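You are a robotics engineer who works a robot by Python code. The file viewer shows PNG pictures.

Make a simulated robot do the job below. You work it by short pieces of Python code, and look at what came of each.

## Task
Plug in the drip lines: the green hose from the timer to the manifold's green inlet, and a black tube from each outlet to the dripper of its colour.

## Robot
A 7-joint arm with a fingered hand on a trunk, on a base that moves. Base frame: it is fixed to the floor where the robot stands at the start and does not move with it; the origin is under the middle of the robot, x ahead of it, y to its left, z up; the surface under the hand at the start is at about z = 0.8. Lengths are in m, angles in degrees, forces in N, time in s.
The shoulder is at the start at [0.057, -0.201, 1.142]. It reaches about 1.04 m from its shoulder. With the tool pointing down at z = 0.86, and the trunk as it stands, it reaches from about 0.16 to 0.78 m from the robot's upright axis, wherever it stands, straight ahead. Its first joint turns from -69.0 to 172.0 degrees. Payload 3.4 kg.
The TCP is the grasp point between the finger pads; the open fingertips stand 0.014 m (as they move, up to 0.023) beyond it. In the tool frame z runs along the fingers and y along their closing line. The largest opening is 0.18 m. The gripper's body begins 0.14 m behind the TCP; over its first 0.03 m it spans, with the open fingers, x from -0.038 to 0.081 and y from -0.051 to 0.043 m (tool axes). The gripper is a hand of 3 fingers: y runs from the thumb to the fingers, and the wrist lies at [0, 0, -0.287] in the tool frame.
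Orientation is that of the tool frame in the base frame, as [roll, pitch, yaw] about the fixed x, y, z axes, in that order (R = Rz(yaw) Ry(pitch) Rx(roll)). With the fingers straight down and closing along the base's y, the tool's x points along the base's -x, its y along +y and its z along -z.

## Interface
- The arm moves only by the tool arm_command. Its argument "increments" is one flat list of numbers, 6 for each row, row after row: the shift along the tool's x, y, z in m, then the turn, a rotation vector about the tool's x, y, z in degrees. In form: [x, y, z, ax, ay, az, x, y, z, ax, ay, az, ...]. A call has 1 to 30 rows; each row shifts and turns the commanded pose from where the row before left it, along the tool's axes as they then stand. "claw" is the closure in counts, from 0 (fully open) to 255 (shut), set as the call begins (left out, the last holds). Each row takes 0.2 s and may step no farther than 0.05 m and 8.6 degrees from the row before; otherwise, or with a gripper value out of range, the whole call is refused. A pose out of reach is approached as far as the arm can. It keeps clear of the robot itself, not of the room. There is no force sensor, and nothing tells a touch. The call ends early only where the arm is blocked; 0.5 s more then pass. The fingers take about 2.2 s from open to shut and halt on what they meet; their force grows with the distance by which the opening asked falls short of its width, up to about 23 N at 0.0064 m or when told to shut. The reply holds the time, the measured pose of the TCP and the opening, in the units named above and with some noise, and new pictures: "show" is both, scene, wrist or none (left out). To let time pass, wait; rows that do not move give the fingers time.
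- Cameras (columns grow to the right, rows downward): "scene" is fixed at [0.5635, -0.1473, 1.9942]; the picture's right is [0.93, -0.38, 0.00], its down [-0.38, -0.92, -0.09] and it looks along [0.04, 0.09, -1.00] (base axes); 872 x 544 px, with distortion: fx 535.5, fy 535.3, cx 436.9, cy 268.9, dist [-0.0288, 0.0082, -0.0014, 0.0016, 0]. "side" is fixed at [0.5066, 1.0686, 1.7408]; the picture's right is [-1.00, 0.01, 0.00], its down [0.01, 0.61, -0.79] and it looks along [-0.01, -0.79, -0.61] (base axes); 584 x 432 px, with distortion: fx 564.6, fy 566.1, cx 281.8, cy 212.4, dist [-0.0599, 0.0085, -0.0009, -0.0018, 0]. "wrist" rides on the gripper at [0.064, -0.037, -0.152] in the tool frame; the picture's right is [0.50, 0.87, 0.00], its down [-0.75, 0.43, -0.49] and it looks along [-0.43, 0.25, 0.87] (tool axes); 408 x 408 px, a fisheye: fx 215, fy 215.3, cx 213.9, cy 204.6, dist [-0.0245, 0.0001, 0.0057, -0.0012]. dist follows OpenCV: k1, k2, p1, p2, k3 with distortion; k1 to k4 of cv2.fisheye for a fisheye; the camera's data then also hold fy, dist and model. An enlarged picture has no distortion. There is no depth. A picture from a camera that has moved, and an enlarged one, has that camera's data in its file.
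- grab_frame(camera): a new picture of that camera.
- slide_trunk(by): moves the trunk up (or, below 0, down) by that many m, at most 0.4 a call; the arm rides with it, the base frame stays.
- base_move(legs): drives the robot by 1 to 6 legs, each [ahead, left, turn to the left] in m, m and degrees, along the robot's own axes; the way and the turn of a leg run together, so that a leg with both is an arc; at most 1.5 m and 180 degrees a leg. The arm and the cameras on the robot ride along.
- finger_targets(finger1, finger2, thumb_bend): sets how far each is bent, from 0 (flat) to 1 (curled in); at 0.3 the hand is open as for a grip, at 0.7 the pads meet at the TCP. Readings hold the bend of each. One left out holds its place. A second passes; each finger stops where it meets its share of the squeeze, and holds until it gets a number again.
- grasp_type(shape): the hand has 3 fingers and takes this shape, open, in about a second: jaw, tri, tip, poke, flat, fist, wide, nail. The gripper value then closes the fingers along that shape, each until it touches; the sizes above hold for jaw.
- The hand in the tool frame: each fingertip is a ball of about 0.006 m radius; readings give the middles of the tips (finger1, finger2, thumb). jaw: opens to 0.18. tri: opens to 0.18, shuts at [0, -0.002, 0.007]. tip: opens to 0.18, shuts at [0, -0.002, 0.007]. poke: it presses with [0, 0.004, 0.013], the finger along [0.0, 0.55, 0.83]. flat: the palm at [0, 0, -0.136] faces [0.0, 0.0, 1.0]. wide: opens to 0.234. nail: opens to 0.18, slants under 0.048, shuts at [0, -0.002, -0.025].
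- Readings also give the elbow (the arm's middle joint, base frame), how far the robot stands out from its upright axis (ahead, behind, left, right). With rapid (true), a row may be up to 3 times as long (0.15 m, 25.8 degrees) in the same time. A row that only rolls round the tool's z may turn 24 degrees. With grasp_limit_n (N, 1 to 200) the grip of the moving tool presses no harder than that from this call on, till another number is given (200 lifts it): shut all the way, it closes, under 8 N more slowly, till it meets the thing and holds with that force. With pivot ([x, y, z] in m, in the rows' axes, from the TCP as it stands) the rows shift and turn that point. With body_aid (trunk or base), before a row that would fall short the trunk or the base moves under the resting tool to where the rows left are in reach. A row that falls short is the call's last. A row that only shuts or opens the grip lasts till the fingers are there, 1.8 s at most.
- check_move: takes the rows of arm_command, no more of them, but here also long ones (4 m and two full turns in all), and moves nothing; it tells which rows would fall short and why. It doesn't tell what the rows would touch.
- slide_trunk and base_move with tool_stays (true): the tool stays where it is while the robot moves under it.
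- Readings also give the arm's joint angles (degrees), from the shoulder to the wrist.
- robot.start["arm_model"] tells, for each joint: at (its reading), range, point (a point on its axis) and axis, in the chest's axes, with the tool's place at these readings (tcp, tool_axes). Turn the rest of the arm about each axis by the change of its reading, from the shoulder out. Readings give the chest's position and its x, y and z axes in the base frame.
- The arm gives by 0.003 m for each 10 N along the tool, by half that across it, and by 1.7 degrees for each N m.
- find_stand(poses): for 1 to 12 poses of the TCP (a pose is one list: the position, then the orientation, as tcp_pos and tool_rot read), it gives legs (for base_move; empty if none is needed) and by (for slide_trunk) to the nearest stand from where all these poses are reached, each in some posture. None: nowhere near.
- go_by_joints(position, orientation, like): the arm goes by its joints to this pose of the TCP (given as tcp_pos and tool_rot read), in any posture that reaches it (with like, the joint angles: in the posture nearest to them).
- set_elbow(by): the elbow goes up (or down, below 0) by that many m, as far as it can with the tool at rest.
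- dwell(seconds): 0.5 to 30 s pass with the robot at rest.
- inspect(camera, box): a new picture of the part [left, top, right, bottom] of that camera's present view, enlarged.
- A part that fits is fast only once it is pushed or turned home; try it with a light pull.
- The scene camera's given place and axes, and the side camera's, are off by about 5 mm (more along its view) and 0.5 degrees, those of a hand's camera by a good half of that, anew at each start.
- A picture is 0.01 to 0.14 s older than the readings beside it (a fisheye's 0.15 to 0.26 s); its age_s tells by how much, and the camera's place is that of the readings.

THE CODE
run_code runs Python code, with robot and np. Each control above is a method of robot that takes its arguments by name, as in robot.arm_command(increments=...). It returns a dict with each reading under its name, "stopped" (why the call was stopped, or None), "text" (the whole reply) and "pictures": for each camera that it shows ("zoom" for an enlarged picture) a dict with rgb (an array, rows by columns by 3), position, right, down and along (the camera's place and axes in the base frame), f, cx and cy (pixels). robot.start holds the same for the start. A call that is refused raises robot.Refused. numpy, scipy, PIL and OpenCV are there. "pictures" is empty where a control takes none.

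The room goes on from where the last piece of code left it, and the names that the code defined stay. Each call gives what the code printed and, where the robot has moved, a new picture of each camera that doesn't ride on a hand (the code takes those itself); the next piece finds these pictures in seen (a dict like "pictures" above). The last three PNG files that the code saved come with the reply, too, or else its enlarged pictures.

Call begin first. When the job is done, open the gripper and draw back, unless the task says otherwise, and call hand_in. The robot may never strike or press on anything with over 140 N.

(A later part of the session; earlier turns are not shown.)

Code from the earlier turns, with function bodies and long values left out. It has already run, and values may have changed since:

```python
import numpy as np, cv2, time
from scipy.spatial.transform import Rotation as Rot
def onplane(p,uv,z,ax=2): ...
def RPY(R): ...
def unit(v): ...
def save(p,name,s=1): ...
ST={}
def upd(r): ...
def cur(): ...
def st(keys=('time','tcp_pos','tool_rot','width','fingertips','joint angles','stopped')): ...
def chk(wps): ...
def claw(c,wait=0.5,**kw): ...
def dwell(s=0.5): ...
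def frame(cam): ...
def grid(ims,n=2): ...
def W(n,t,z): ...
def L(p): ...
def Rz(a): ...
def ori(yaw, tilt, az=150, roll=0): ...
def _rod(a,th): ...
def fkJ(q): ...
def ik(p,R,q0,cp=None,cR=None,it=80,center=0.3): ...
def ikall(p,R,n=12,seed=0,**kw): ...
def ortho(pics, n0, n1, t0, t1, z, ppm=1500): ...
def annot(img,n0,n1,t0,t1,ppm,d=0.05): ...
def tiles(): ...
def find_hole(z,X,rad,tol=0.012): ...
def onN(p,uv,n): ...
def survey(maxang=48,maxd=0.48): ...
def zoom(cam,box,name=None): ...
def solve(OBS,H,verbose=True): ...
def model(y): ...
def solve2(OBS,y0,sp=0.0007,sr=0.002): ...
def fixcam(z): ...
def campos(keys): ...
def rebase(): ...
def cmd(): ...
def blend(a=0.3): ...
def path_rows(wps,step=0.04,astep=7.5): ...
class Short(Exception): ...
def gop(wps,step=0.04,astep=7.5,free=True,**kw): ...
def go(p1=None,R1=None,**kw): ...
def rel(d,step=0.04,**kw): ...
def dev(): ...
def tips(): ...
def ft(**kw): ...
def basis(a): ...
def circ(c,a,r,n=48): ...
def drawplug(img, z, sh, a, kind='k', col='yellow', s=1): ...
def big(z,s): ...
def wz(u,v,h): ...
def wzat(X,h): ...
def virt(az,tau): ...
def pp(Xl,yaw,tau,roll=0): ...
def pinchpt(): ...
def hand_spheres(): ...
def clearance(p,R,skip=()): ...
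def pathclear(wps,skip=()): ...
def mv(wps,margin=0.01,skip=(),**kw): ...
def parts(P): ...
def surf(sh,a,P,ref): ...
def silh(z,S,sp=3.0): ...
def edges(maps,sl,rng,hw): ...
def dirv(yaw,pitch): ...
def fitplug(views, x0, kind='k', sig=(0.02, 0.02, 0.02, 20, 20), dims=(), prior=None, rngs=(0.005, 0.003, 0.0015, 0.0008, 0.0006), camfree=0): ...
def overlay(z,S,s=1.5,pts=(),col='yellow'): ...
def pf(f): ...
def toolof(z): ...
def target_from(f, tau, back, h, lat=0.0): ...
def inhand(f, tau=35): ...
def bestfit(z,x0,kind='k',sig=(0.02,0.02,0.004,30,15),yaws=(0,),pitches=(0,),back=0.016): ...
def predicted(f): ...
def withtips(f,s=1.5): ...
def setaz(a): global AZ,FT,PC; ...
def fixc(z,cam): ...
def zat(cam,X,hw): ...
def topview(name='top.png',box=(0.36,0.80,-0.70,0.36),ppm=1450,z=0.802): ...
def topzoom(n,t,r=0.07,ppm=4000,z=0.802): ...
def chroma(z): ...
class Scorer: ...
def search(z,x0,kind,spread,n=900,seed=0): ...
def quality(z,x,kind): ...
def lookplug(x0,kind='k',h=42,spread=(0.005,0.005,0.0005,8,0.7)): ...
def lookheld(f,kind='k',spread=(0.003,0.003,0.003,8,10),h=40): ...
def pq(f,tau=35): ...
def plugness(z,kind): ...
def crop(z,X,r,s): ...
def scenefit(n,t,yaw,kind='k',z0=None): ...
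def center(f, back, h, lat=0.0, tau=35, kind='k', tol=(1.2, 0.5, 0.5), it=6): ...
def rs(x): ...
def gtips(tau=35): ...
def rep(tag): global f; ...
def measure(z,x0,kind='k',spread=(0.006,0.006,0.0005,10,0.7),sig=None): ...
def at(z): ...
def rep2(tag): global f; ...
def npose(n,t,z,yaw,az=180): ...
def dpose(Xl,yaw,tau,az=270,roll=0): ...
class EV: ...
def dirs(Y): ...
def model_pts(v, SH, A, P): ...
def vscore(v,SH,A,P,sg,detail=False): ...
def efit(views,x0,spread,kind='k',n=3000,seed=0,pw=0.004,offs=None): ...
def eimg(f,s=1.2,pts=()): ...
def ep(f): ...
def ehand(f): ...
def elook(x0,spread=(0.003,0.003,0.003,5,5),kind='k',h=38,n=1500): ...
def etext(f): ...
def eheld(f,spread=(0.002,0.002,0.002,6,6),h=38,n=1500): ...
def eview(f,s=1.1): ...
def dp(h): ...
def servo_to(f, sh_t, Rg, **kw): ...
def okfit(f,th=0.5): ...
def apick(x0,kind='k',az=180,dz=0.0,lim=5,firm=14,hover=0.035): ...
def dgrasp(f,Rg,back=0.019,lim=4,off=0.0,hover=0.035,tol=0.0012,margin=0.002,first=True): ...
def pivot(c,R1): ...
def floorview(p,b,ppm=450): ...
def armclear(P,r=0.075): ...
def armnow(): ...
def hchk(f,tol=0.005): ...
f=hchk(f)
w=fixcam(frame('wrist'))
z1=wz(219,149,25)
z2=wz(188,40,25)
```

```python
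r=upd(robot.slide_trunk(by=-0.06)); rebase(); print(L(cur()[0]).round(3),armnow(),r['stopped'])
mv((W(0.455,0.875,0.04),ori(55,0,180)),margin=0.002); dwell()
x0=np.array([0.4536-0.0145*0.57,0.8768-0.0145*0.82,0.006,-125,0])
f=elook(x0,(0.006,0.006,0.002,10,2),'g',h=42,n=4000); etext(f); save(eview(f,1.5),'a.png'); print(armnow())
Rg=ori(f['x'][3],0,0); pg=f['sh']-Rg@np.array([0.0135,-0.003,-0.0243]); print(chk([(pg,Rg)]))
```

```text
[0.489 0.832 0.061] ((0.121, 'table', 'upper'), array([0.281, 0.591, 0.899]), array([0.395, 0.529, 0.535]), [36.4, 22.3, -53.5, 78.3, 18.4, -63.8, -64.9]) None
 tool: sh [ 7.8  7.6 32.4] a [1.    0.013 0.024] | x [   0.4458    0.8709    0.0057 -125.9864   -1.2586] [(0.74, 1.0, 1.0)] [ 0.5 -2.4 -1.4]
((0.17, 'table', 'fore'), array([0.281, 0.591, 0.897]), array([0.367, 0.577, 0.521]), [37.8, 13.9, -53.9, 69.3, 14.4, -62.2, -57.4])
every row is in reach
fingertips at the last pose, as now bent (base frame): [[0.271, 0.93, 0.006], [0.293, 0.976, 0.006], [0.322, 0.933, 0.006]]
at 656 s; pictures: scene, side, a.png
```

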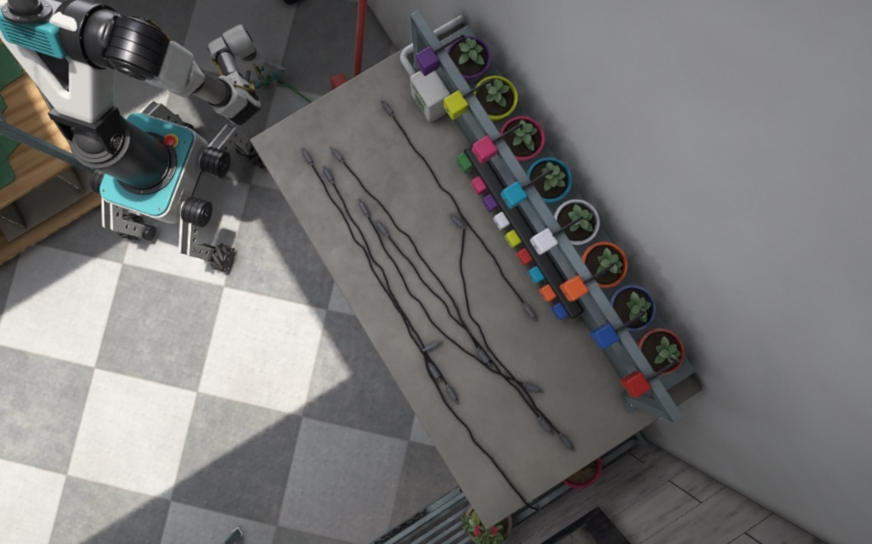

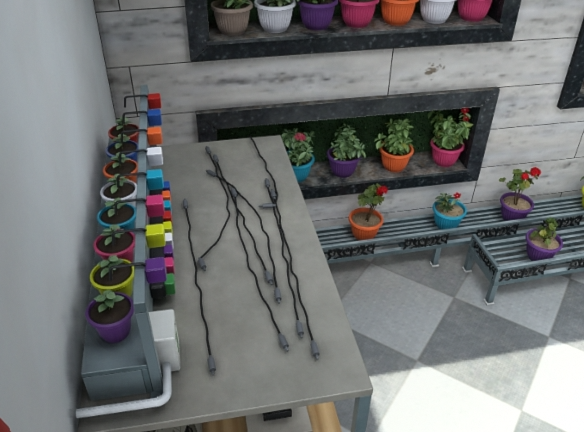

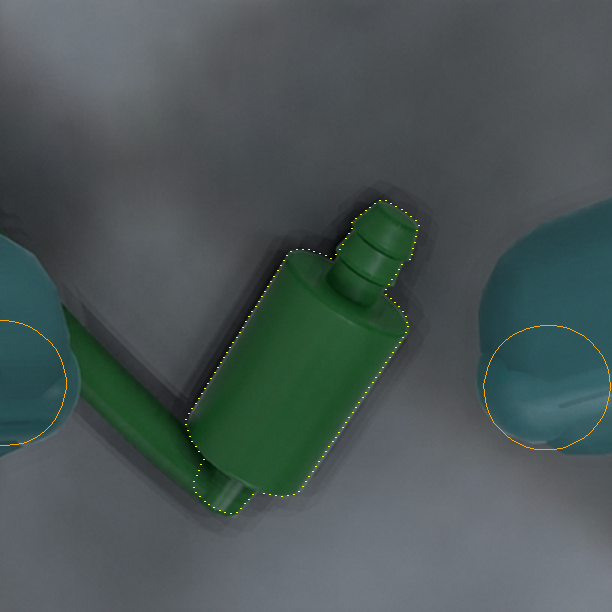

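```python
claw(197)
def adown(f,tgt,az,ims=None):
    kind=f['kind']; Rg=ori(f['x'][3],0,az)
    servo_to(f,tgt+[0,0,0.005],Rg,margin=-0.03,step=0.012,free=False); dwell()
    f=elook(f['x'],(0.002,0.002,0.002,3,2),kind,h=48); etext(f); okfit(f,0.42)
    servo_to(f,tgt,ori(f['x'][3],0,az),margin=-0.03,step=0.012,free=False); dwell()
    f=elook(f['x'],(0.002,0.002,0.002,3,2),kind,h=48); etext(f); okfit(f,0.42)
    if ims is not None: ims.append(eview(f))
    return f
ims=[]
servo_to(f,np.array([0.0135,-0.004,-0.0243+0.03]),Rg,margin=0); dwell(); f=elook(f['x'],(0.002,0.002,0.002,3,2),'g',h=42); etext(f)
f=adown(f,np.array([0.0135,-0.004,-0.0243]),0,ims)
claw(255,grasp_limit_n=4); print(ST['fingertips'],dev())
rel([0,0,0.005],step=0.005,free=False); dwell(); f=eheld(f,(0.003,0.003,0.002,8,5),h=48); etext(f); ims.append(eview(f)); okfit(f,0.45)
sw=f['sh']-f['a']*0.0363; y0=f['x'][3]
wps=[]; p,R=cmd()
for a in np.arange(-10,-121,-10): wps.append((sw+Rz(a)@(p-sw),Rz(a)@R))
mv(wps,margin=-0.03,astep=5,free=False); dwell(); f=eheld(f,(0.003,0.003,0.002,8,5),h=48); etext(f); ims.append(eview(f)); print(armnow())
save(grid(ims,3),'a.png'); save(frame('wrist'),'b.png',2)
```

```text
tool: sh [13.6 -2.7  6.2] a [ 0.999 -0.008  0.033] | x [   0.4456    0.8695    0.0043 -125.7263   -1.6774] [(0.72, 1.0, 1.0)] [ 1.5 -1.9 -0.5]
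 tool: sh [ 11.3  -4.9 -19. ] a [ 0.999 -0.003  0.05 ] | x [   0.4459    0.8706    0.0048 -125.717    -2.9562] [(0.73, 0.99, 1.0)] [ 0.8 -2.2 -1.2]
 tool: sh [ 13.2  -4.2 -23.9] a [0.998 0.    0.056] | x [   0.4457    0.8702    0.0054 -125.947    -3.2261] [(0.7, 0.99, 0.94)] [ 1.  -3.2 -0.3]
[[0.0119, 0.007, -0.0265], [-0.0131, 0.0086, -0.0242], [0.0005, -0.02, -0.025]] [-0.4 -3.7 -0.9]
 tool: sh [ 15.   -7.  -23.5] a [ 0.98  -0.201 -0.003] | x [   0.4484    0.8673    0.007  -114.2489    0.1413] [(0.62, 0.97, 0.88)] [ 1.5 -2.7 -1.4]
 tool: sh [ 15.1  -7.  -23.3] a [ 0.977 -0.215 -0.003] | x [  0.446    0.9286   0.0065 126.7243   0.2858] [(0.63, 1.0, 0.87)] [ 1.8 -0.7 -1.3]
((0.203, 'floor', 'fore'), array([0.281, 0.592, 0.899]), array([0.307, 0.708, 0.532]), [42.0, -9.0, -22.7, 36.7, -5.9, -49.2, 43.5])
at 672 s; pictures: scene, side, a.png, b.png
```

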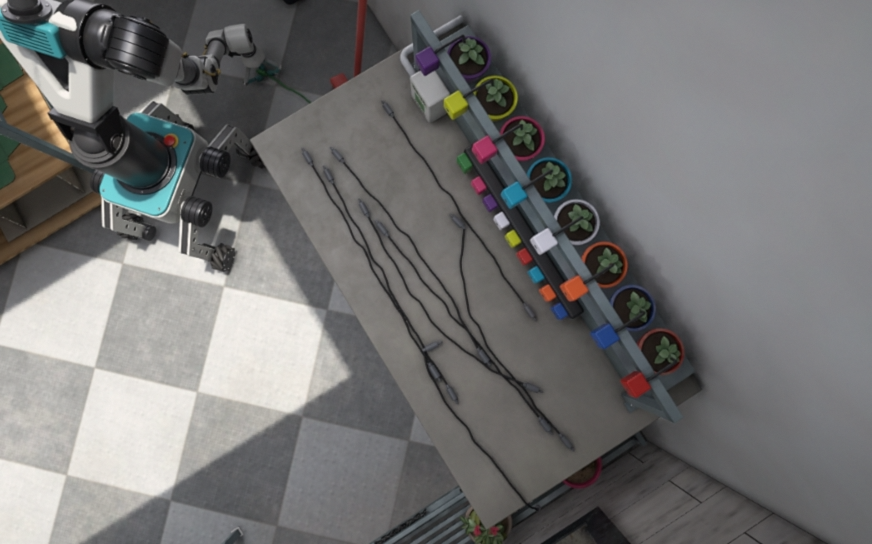

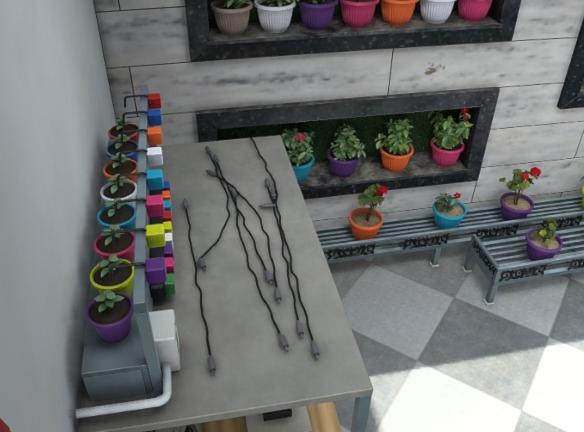

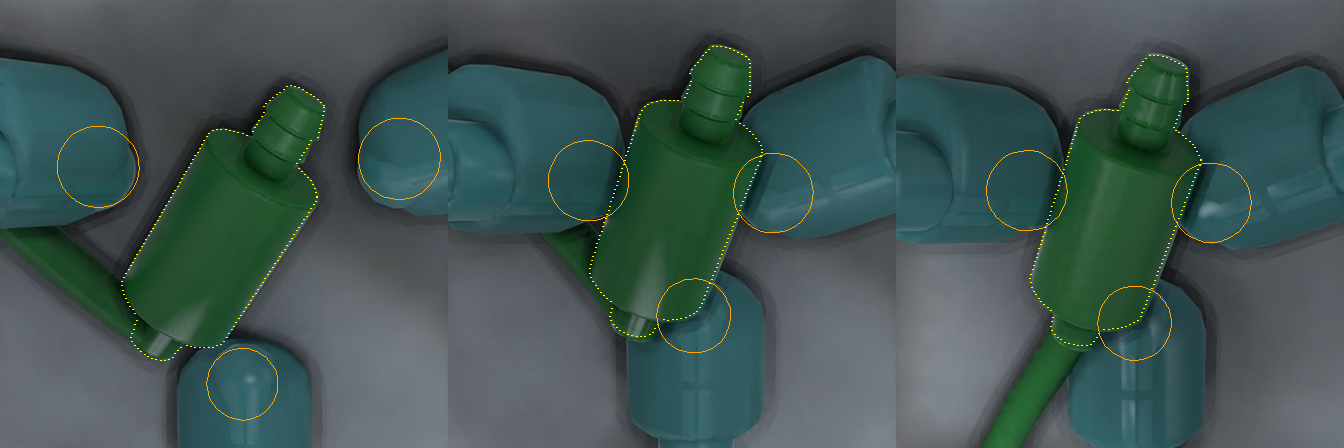

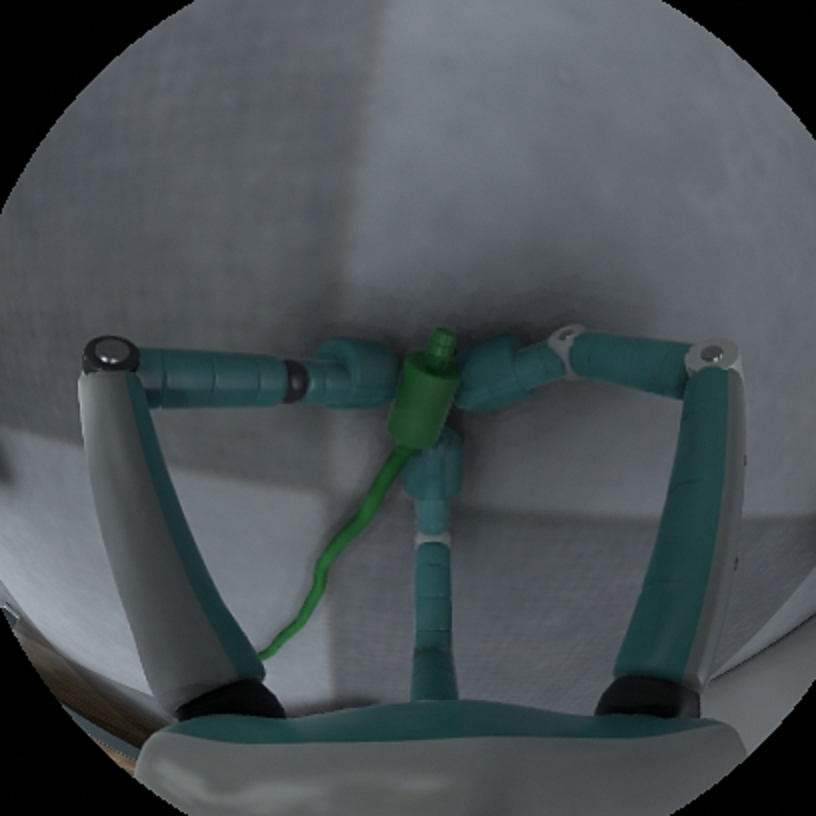

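```python
p,R=cmd(); mv((W(0.45,0.85,L(p)[2]+0.012),Rz(-25)@R),margin=-0.03,step=0.012,astep=5,free=False); dwell()
f=eheld(f,(0.003,0.003,0.002,8,5),h=48); etext(f); print(ST['fingertips']); ims=[eview(f)]
for F in (7,10):
    claw(255,grasp_limit_n=F); f=eheld(f,(0.002,0.002,0.002,6,5),h=48); etext(f); print(F,ST['fingertips'])
    dwell(8); f=eheld(f,(0.002,0.002,0.002,6,5),h=48); etext(f); print(F,ST['fingertips']); ims.append(eview(f))
save(grid(ims,3),'a.png'); print(armnow())
```

```text
tool: sh [ 15.6  -7.4 -24.5] a [ 0.977 -0.214 -0.001] | x [  0.4426   0.8653   0.0221 101.7655  -0.1616] [(0.64, 1.0, 0.78)] [ 0.9 -1.5 -1.3]
[[0.012, 0.007, -0.0256], [-0.013, 0.0082, -0.0248], [-0.0001, -0.018, -0.0253]]
 tool: sh [ 15.6  -7.6 -24.6] a [ 0.973 -0.231 -0.006] | x [  0.4432   0.865    0.0234 102.3705   0.2877] [(0.62, 1.0, 0.75)] [ 0.9 -1.4 -0.6]
7 [[0.0114, 0.0076, -0.0266], [-0.012, 0.0085, -0.0268], [-0.0001, -0.018, -0.0253]]
 tool: sh [ 15.8  -7.7 -25. ] a [ 0.972 -0.236 -0.013] | x [  0.443    0.8651   0.0238 102.6324   0.688 ] [(0.62, 1.0, 0.75)] [ 1.  -1.5 -0.6]
7 [[0.0114, 0.0076, -0.0266], [-0.012, 0.0085, -0.0268], [-0.0001, -0.018, -0.0253]]
 tool: sh [ 16.   -7.9 -25.5] a [ 0.97  -0.243 -0.017] | x [  0.4429   0.8653   0.0244 103.0389   0.9067] [(0.63, 1.0, 0.79)] [ 1.  -1.5 -0.6]
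10 [[0.0094, 0.0073, -0.0273], [-0.012, 0.0085, -0.0268], [0.0, -0.0182, -0.0263]]
 tool: sh [ 16.   -7.9 -25.6] a [ 0.969 -0.245 -0.02 ] | x [  0.4429   0.8653   0.0245 103.1886   1.092 ] [(0.61, 1.0, 0.72)] [ 1.  -1.5 -0.6]
10 [[0.0094, 0.0073, -0.0273], [-0.012, 0.0085, -0.0268], [0.0, -0.0182, -0.0263]]
((0.213, 'table', 'upper'), array([0.282, 0.591, 0.899]), array([0.257, 0.643, 0.517]), [29.6, -7.0, -14.1, 56.0, -9.3, -55.6, 60.3])
at 692 s; pictures: scene, side, a.png
```

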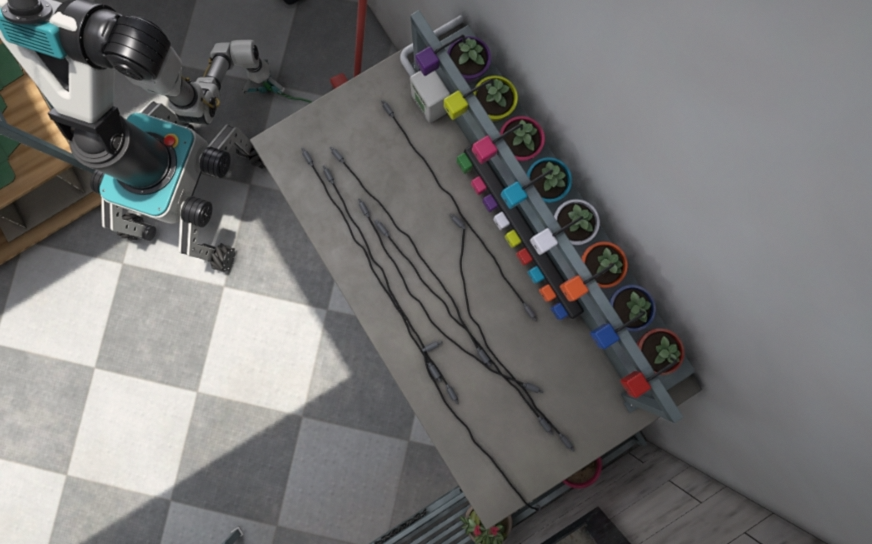

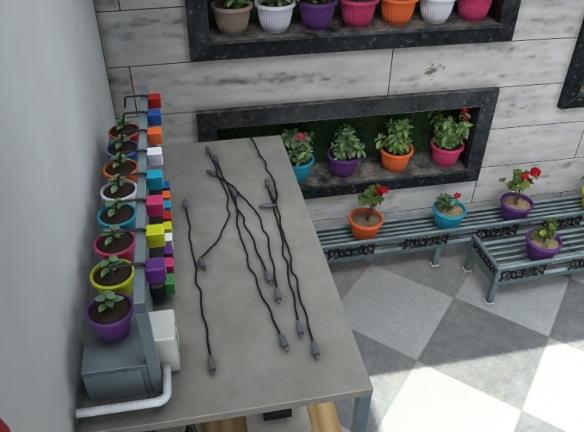

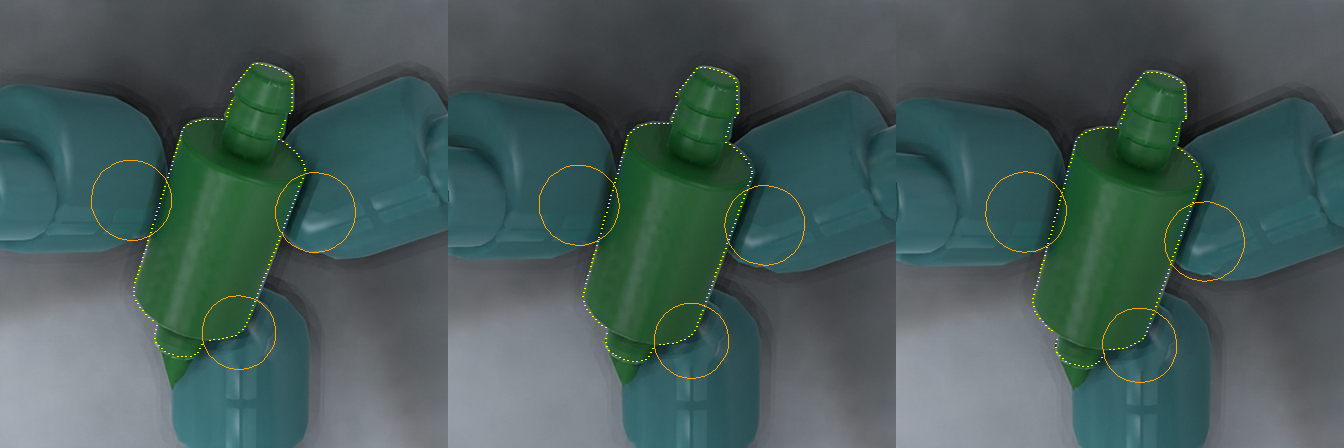

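```python
R0=cmd()[1]; yawp=f['x'][3]; ax=W(np.sin(np.radians(yawp)),-np.cos(np.radians(yawp)),0)
def tiltR(R,ax,a): return Rot.from_rotvec(unit(ax)*np.radians(a)).as_matrix()@R
print(L(tiltR(R0,ax,30)@np.array([0,0,1.])), L(tiltR(R0,ax,30)@R0.T@f['a']))
ims=[]
for a,P_ in ((20,(0.44,0.89,0.08)),(45,(0.42,0.96,0.19)),(70,(0.41,1.0,0.32))):
    mv((W(*P_),tiltR(R0,ax,a)),margin=-0.03,step=0.012,astep=3,free=False); dwell(); f=hchk(f); print(armnow()); ims.append(eview(f))
save(grid(ims,3),'a.png'); save(frame('wrist'),'b.png',2)
```

```text
[-0.1141  0.4868 -0.866 ] [-0.1954  0.8338  0.5164]
 tool: sh [ 15.9  -8.1 -25.6] a [ 0.967 -0.255 -0.021] | x [  0.4344   0.8961   0.1084 104.1048  21.0688] [(0.65, 1.0, 0.84)] [ 0.4 -1.8 -0.1]
((0.198, 'broom', 'fore'), array([0.281, 0.591, 0.898]), array([0.216, 0.58 , 0.517]), [18.8, -3.9, -10.4, 83.4, 11.4, -59.3, 44.6])
 tool: sh [ 15.5  -8.  -24.3] a [ 0.966 -0.259 -0.014] | x [  0.4156   0.9539   0.2183 104.2812  45.928 ] [(0.63, 1.0, 0.87)] [ 0.6 -1.1  2.4]
((0.179, 'broom', 'fore'), array([0.281, 0.591, 0.898]), array([0.201, 0.54 , 0.524]), [13.2, -1.0, -7.8, 100.4, 38.6, -59.9, 33.9])
 tool: sh [ 15.7  -8.2 -25.6] a [ 0.964 -0.265 -0.005] | x [  0.4102   0.9812   0.344  106.9264  70.0187] [(0.64, 1.0, 0.81)] [ 0.1 -1.1 -1.1]
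((0.167, 'broom', 'fore'), array([0.282, 0.591, 0.898]), array([0.2  , 0.511, 0.529]), [10.1, 1.7, -3.3, 109.7, 68.4, -60.3, 22.9])
at 704 s; pictures: scene, side, a.png, b.png
```

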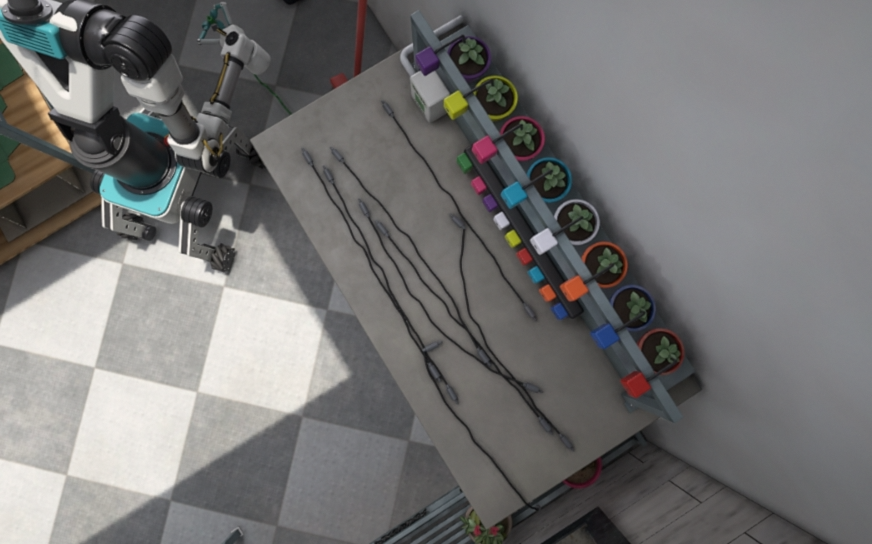

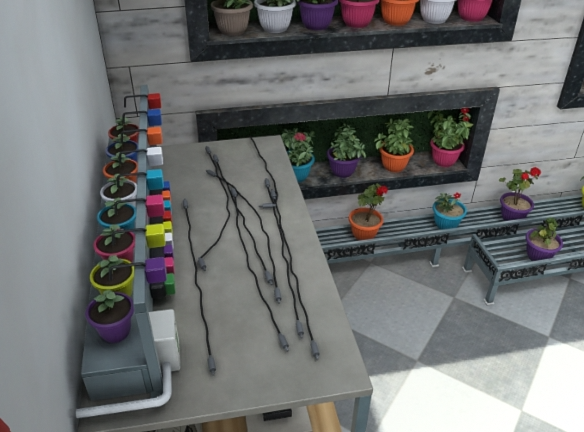

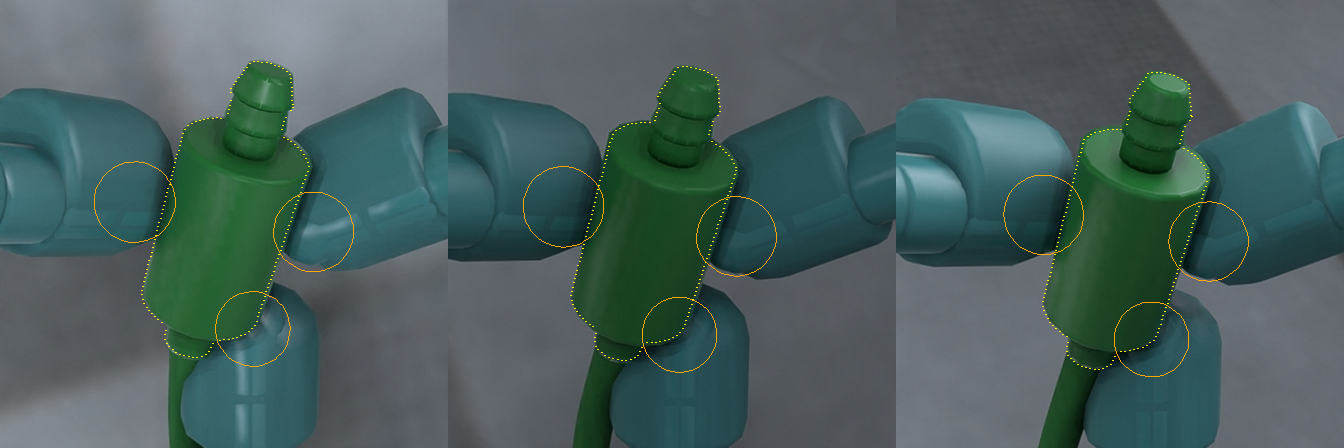

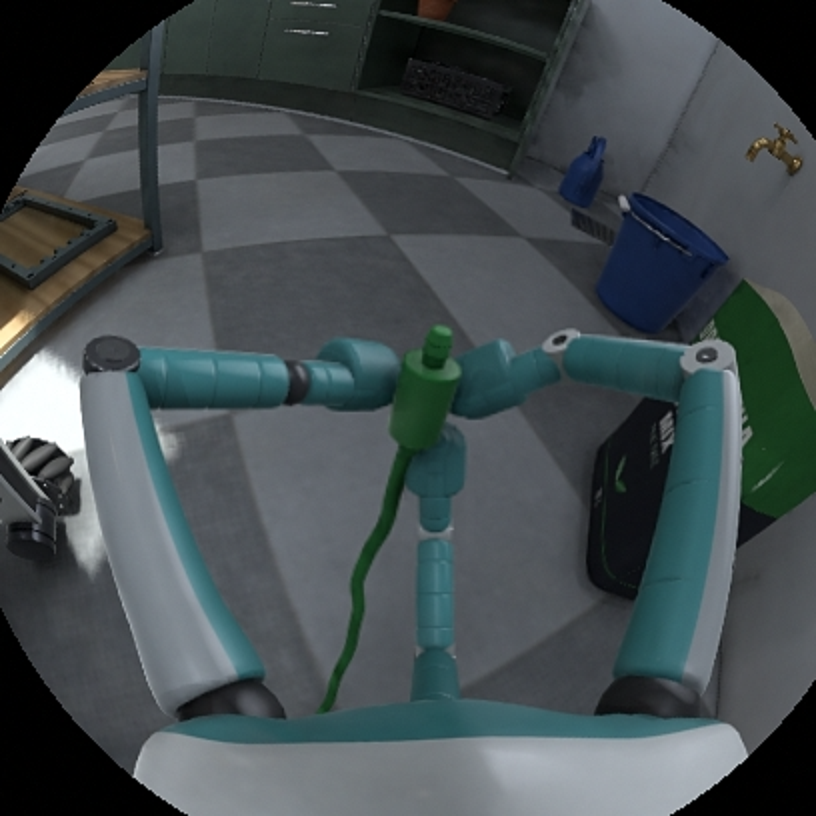

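```python
mv((W(0.42,1.04,0.37),tiltR(R0,ax,85)),step=0.012,astep=3,free=False); dwell(); f=hchk(f); print(armnow())
for i in range(6):
    r=upd(robot.slide_trunk(by=0.06)); rebase(); a=armnow(); print(L(cur()[0]).round(3),a,r['stopped']); f=hchk(f)
    if a[0][0]<0.05: break
save(frame('wrist'),'b.png',2)
```

```text
tool: sh [  9.8  -6.4 -28.8] a [ 0.895 -0.435 -0.099] | x [   0.4223    1.0118    0.3811 -162.9267   78.0622] [(0.33, 0.5, 0.24)] [ 0.2  0.2 -0.9]
Traceback (most recent call last):
  File "code110", line 2, in <module>
    mv((W(0.42,1.04,0.37),tiltR(R0,ax,85)),step=0.012,astep=3,free=False); dwell(); f=hchk(f); print(armnow())
                                                                                      ~~~~^^^
  File "code103", line 4, in hchk
    if f['q'][0][0]<0.42 or np.linalg.norm(f['sh_t']-s0)>tol: save(eview(f,1.5),'bad.png'); save(frame('wrist'),'b.png',2); raise Short('grip changed')
                                                                                                                            ^^^^^^^^^^^^^^^^^^^^^^^^^^^
Short: grip changed
at 709 s; pictures: scene, side, bad.png, b.png
```

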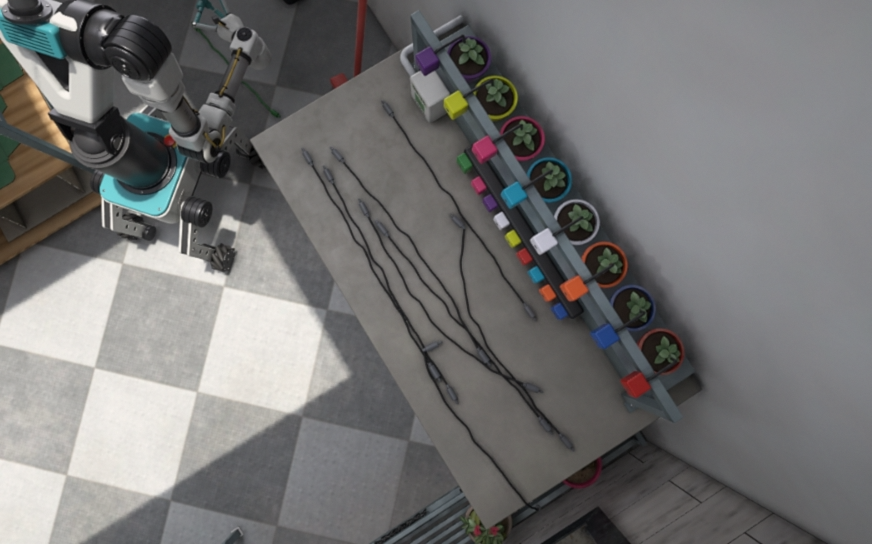

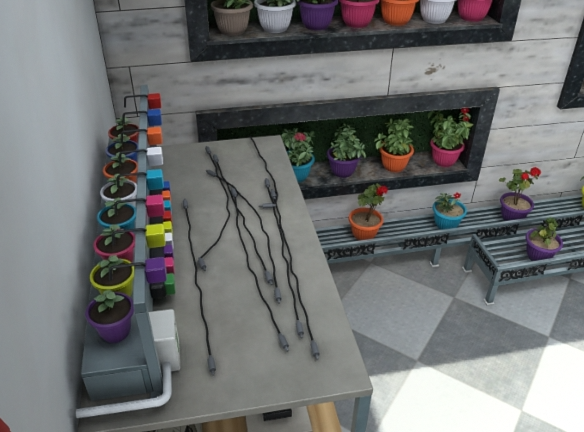

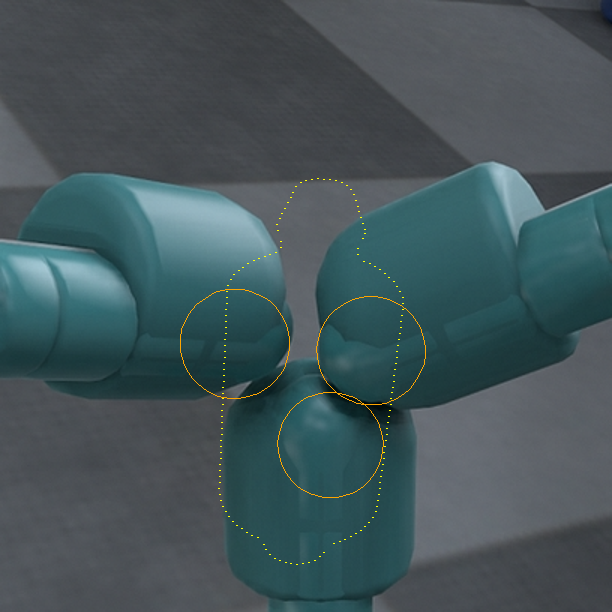

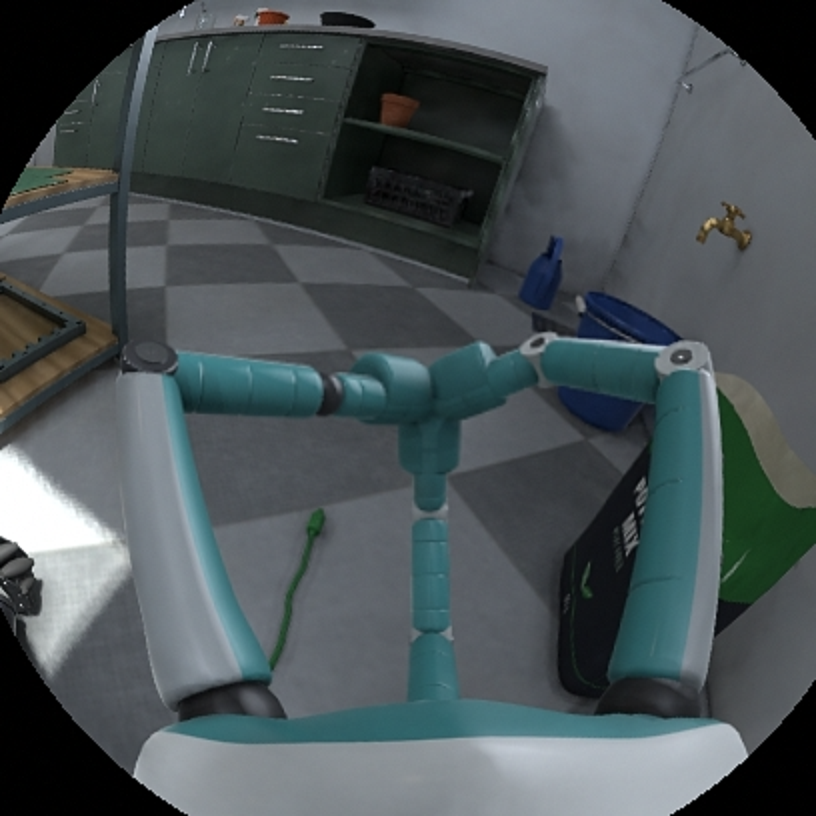

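```python
print(ST['bend'],ST['fingertips'])
claw(200,grasp_limit_n=200); print(ST['bend'],ST['fingertips'])
claw(245); print(ST['bend'],ST['fingertips'])
for kw in (dict(thumb_bend=0.6),dict(thumb_bend=0.55),dict(finger1=0.68,finger2=0.68),dict(finger1=0.70,finger2=0.70),dict(finger1=0.72,finger2=0.72),dict(finger1=0.75,finger2=0.75),dict(thumb_bend=0.6),dict(thumb_bend=0.65)):
    r=upd(robot.finger_targets(**kw)); print(kw,ST['bend'],ST['fingertips'],ST['shape'])
save(frame('wrist'),'b.png',2)
```

```text
[0.75, 0.74, 0.48] [[0.0062, 0.0028, -0.0282], [-0.006, 0.0047, -0.0294], [-0.0002, -0.0108, -0.0288]]
[0.66, 0.66, 0.48] [[0.0215, 0.0131, -0.0255], [-0.022, 0.014, -0.0251], [0.0, -0.0256, -0.0252]]
[0.73, 0.73, 0.48] [[0.0084, 0.0055, -0.0254], [-0.0081, 0.0057, -0.0252], [-0.0001, -0.0107, -0.0249]]
{'thumb_bend': 0.6} [0.73, 0.73, 0.6] [[0.0084, 0.0055, -0.0254], [-0.0081, 0.0057, -0.0252], [0.0, -0.0079, -0.0061]] fingers
{'thumb_bend': 0.55} [0.73, 0.73, 0.55] [[0.0084, 0.0055, -0.0254], [-0.0081, 0.0057, -0.0252], [0.0001, -0.0399, 0.0071]] fingers
{'finger1': 0.68, 'finger2': 0.68} [0.72, 0.72, 0.55] [[0.0035, -0.0009, -0.0052], [-0.0044, -0.0012, -0.0043], [0.0001, -0.0399, 0.0071]] fingers
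{'finger1': 0.7, 'finger2': 0.7} [0.7, 0.7, 0.55] [[0.0056, 0.0028, 0.0072], [-0.0062, 0.0028, 0.0066], [0.0001, -0.0399, 0.0071]] fingers
{'finger1': 0.72, 'finger2': 0.72} [0.71, 0.71, 0.55] [[0.0048, 0.0012, 0.0054], [-0.005, 0.001, 0.0053], [0.0001, -0.0399, 0.0071]] fingers
{'finger1': 0.75, 'finger2': 0.75} [0.72, 0.72, 0.55] [[0.0046, -0.0029, 0.0027], [-0.0049, -0.0024, 0.0023], [0.0001, -0.0399, 0.0071]] fingers
{'thumb_bend': 0.6} [0.72, 0.72, 0.6] [[0.0046, -0.0029, 0.0027], [-0.0049, -0.0024, 0.0023], [0.0004, -0.0284, 0.0061]] fingers
{'thumb_bend': 0.65} [0.72, 0.72, 0.65] [[0.0046, -0.0029, 0.0027], [-0.0049, -0.0024, 0.0023], [0.0003, -0.0185, 0.0064]] fingers
at 720 s; pictures: scene, side, b.png
```

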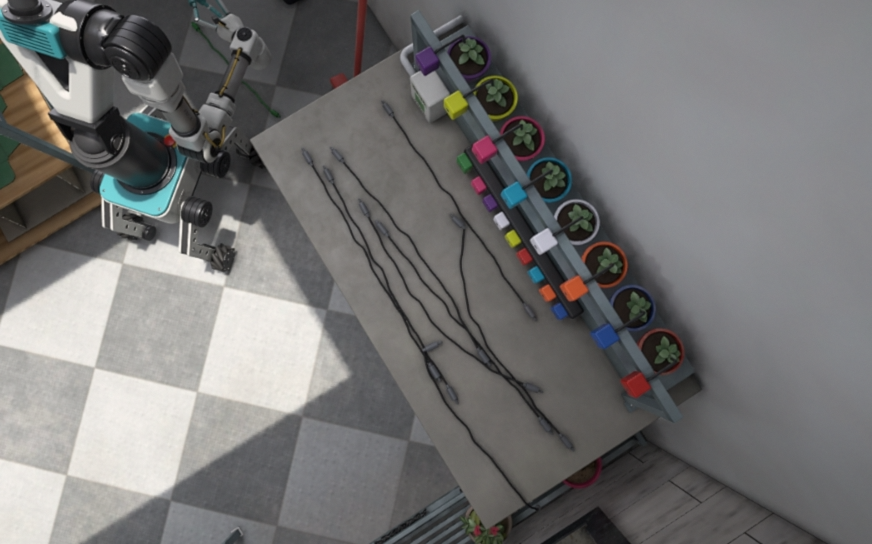

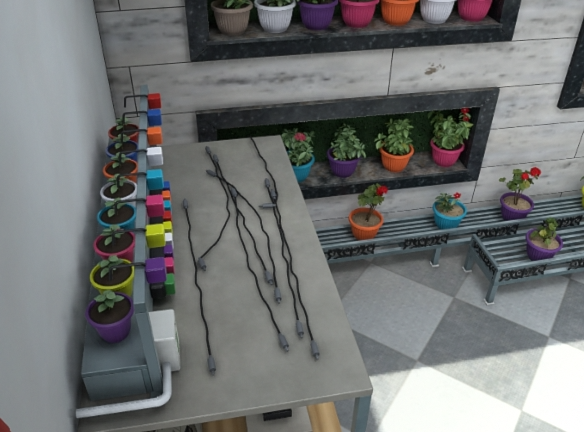

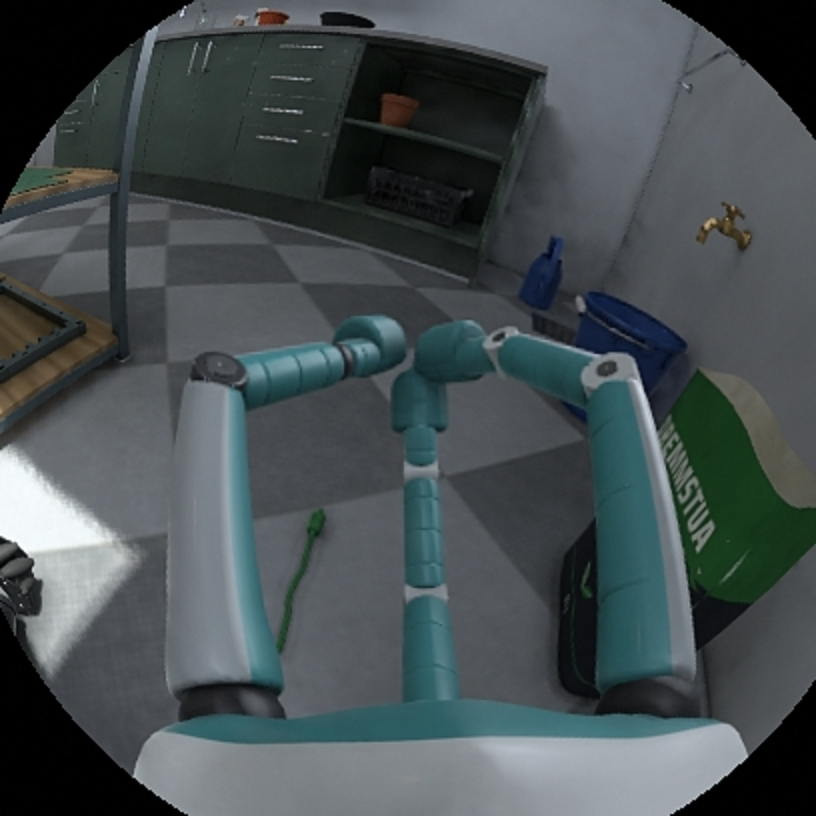

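```python
w=fixcam(frame('wrist')); print(L(onplane(w,(158.5,260.5),0.006)), L(onplane(w,(142,312),0.004)), L(onplane(seen['scene'],(275,115),0.01)))
z=wz(158,262,25); save(z,'a.png',1.2)
ft(finger1=0.68,finger2=0.68,thumb_bend=0.53); print(ST['bend'],ST['fingertips'])
c=L(onplane(w,(158.5,260.5),0.006)); 
print(robot.find_stand(poses=[list(W(c[0],c[1],0.018))+list(RPY(ori(110,0,0)))])['text'])
```

```text
[0.3224 1.234  0.006 ] [0.3491 1.0794 0.004 ] [0.417  0.7527 0.01  ]
[0.68, 0.68, 0.53] [[0.0088, 0.0048, 0.008], [-0.009, 0.0048, 0.0069], [0.0006, -0.0454, 0.0074]]
legs: [[0.3, 0.15, 0.0], [0.0, 0.0, 30.0]]
by: 0.0
at 721 s; pictures: scene, side, a.png
```

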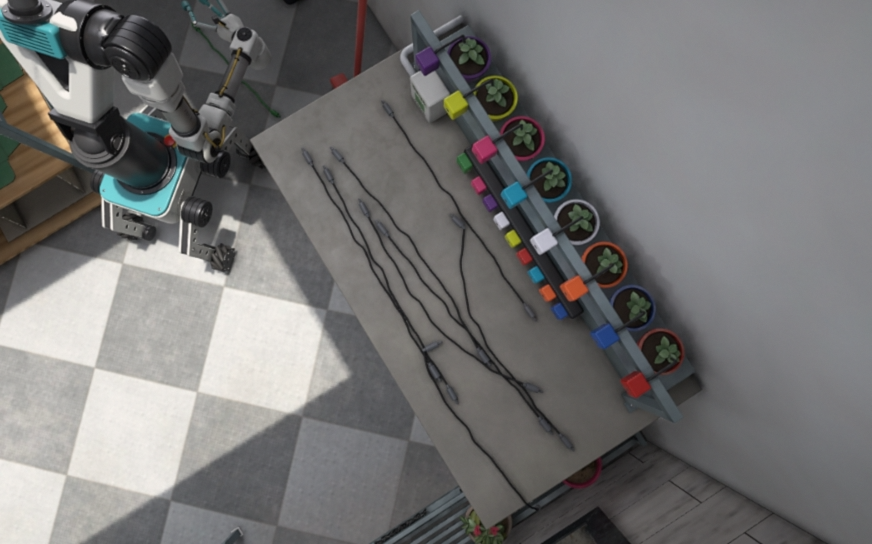

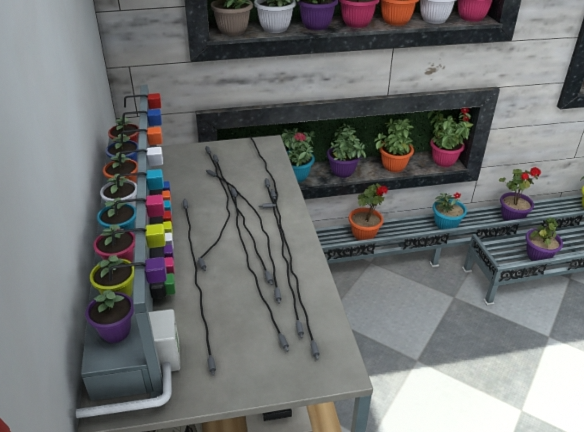

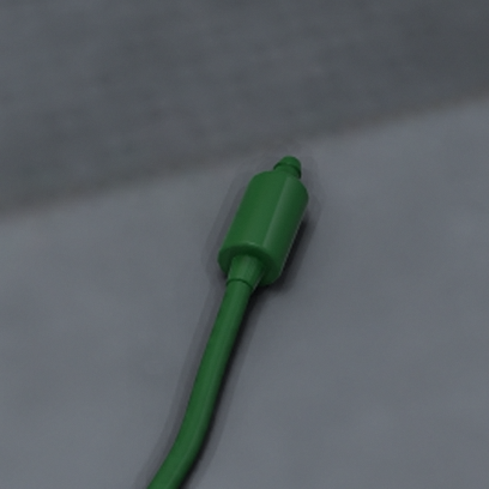

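```python
mv([(W(0.45,0.92,0.2),ori(105,40,0)),(W(0.45,0.80,0.10),ori(100,0,0))],margin=0.01); print(armnow())
r=upd(robot.base_move(legs=[[-0.04,0.0,0]],tool_stays=True)); rebase(); st(('tcp_pos','tool_rot','chest position','robot x, y, heading','stopped')); print(armnow())
mv((W(0.42,0.755,0.065),ori(100,0,0))); dwell(); print(armnow())
w=fixcam(frame('wrist')); save(w,'b.png',2)
```

```text
((0.192, 'table', 'upper'), array([0.281, 0.591, 0.898]), array([0.221, 0.548, 0.519]), [16.4, 0.7, -17.7, 89.0, -4.5, -73.7, 48.7])
{'tcp_pos': [0.3072, 0.864, 0.099], 'tool_rot': [180.0, 0.0, 109.8], 'chest position': [-0.0121, 0.7195, 0.9073], 'robot x, y, heading': [-0.123, 0.5967, 49.8], 'stopped': None}
((0.192, 'table', 'upper'), array([0.25 , 0.566, 0.898]), array([0.216, 0.55 , 0.514]), [22.0, 0.2, -17.3, 84.4, -3.1, -74.6, 48.1])
((0.187, 'table', 'upper'), array([0.25 , 0.566, 0.898]), array([0.195, 0.521, 0.519]), [16.8, 1.4, -16.7, 82.9, -3.5, -67.8, 48.0])
at 727 s; pictures: scene, side, b.png
```

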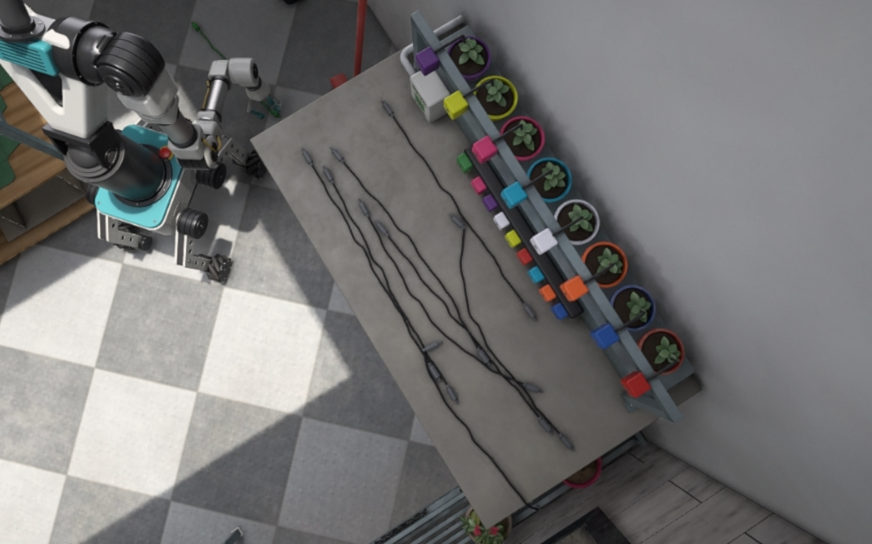

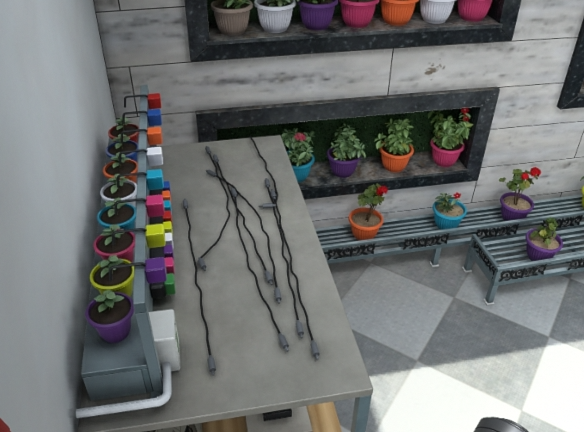

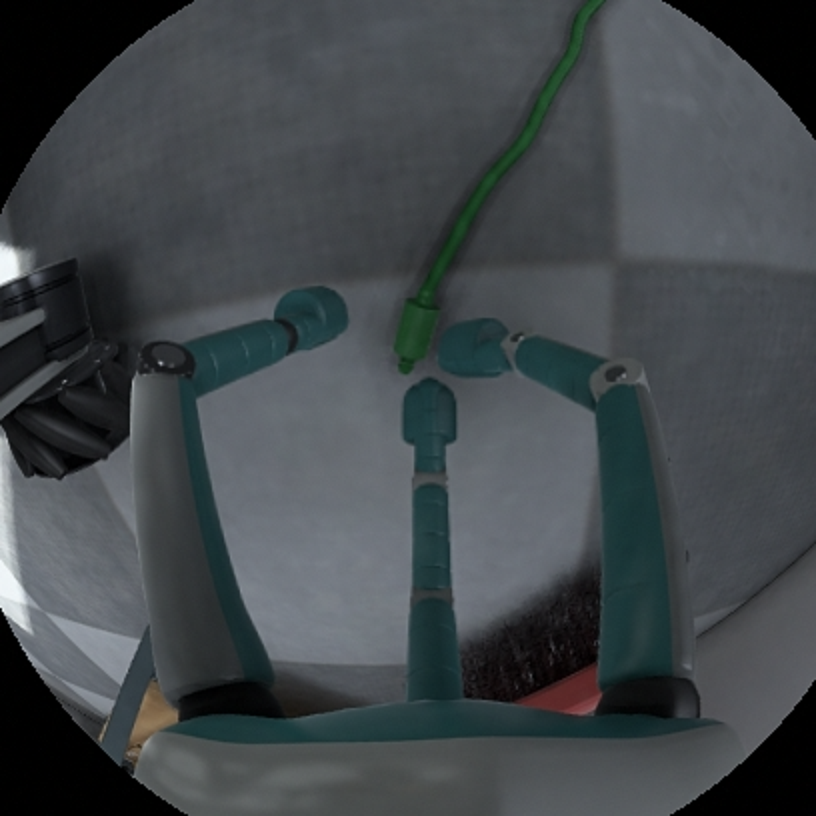

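```python
s=L(onplane(w,(205,175),0.006)); rr=L(onplane(w,(211.5,152),0.006)); d=s-rr
x0=np.array([s[0],s[1],0.006,np.degrees(np.arctan2(d[1],d[0])),0]); print(x0)
f=elook(x0,(0.004,0.004,0.002,10,2),'g',h=42,n=4000); etext(f); okfit(f); ims=[eview(f)]
tgt=np.array([-0.0145,-0.0165,0.009]); Rg=ori(f['x'][3],0,180)
servo_to(f,tgt+[0,0,0.025],Rg,margin=0); dwell(); f=elook(f['x'],(0.002,0.002,0.002,3,2),'g',h=42); etext(f); ims.append(eview(f))
f=adown(f,tgt,180,ims); print(ST['fingertips'],L(cur()[0]),armnow())
save(grid(ims,3),'a.png')
```

```text
[  0.4179   0.7407   0.006  -65.7094   0.    ]
 tool: sh [-16.2  -2.5  60.2] a [-0.969  0.245 -0.018] | x [  0.419    0.7389   0.0052 -65.9868   1.0955] [(0.76, 1.0, 1.0)] [-1.  -0.1  0.4]
 tool: sh [-13.5 -15.3  33.8] a [-1.     0.006 -0.024] | x [  0.4199   0.7381   0.0051 -65.8846   1.3276] [(0.75, 1.0, 1.0)] [-0.2 -0.   1.3]
 tool: sh [-15.9 -17.4  14.1] a [-0.999  0.001 -0.034] | x [  0.4203   0.7384   0.005  -66.1236   1.939 ] [(0.76, 1.0, 1.0)] [-1.5  0.2  0.4]
 tool: sh [-13.8 -16.3   8.7] a [-0.999  0.002 -0.041] | x [  0.4211   0.7396   0.0053 -66.1273   2.3896] [(0.77, 1.0, 1.0)] [ 0.4 -0.4  0. ]
[[0.0088, 0.0048, 0.008], [-0.009, 0.0048, 0.0069], [0.0006, -0.0454, 0.0074]] [0.43   0.7579 0.0143] ((0.172, 'table', 'upper'), array([0.251, 0.566, 0.898]), array([0.235, 0.534, 0.514]), [22.8, 4.1, -21.6, 69.4, 0.2, -59.3, 38.2])
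at 731 s; pictures: scene, side, a.png
```

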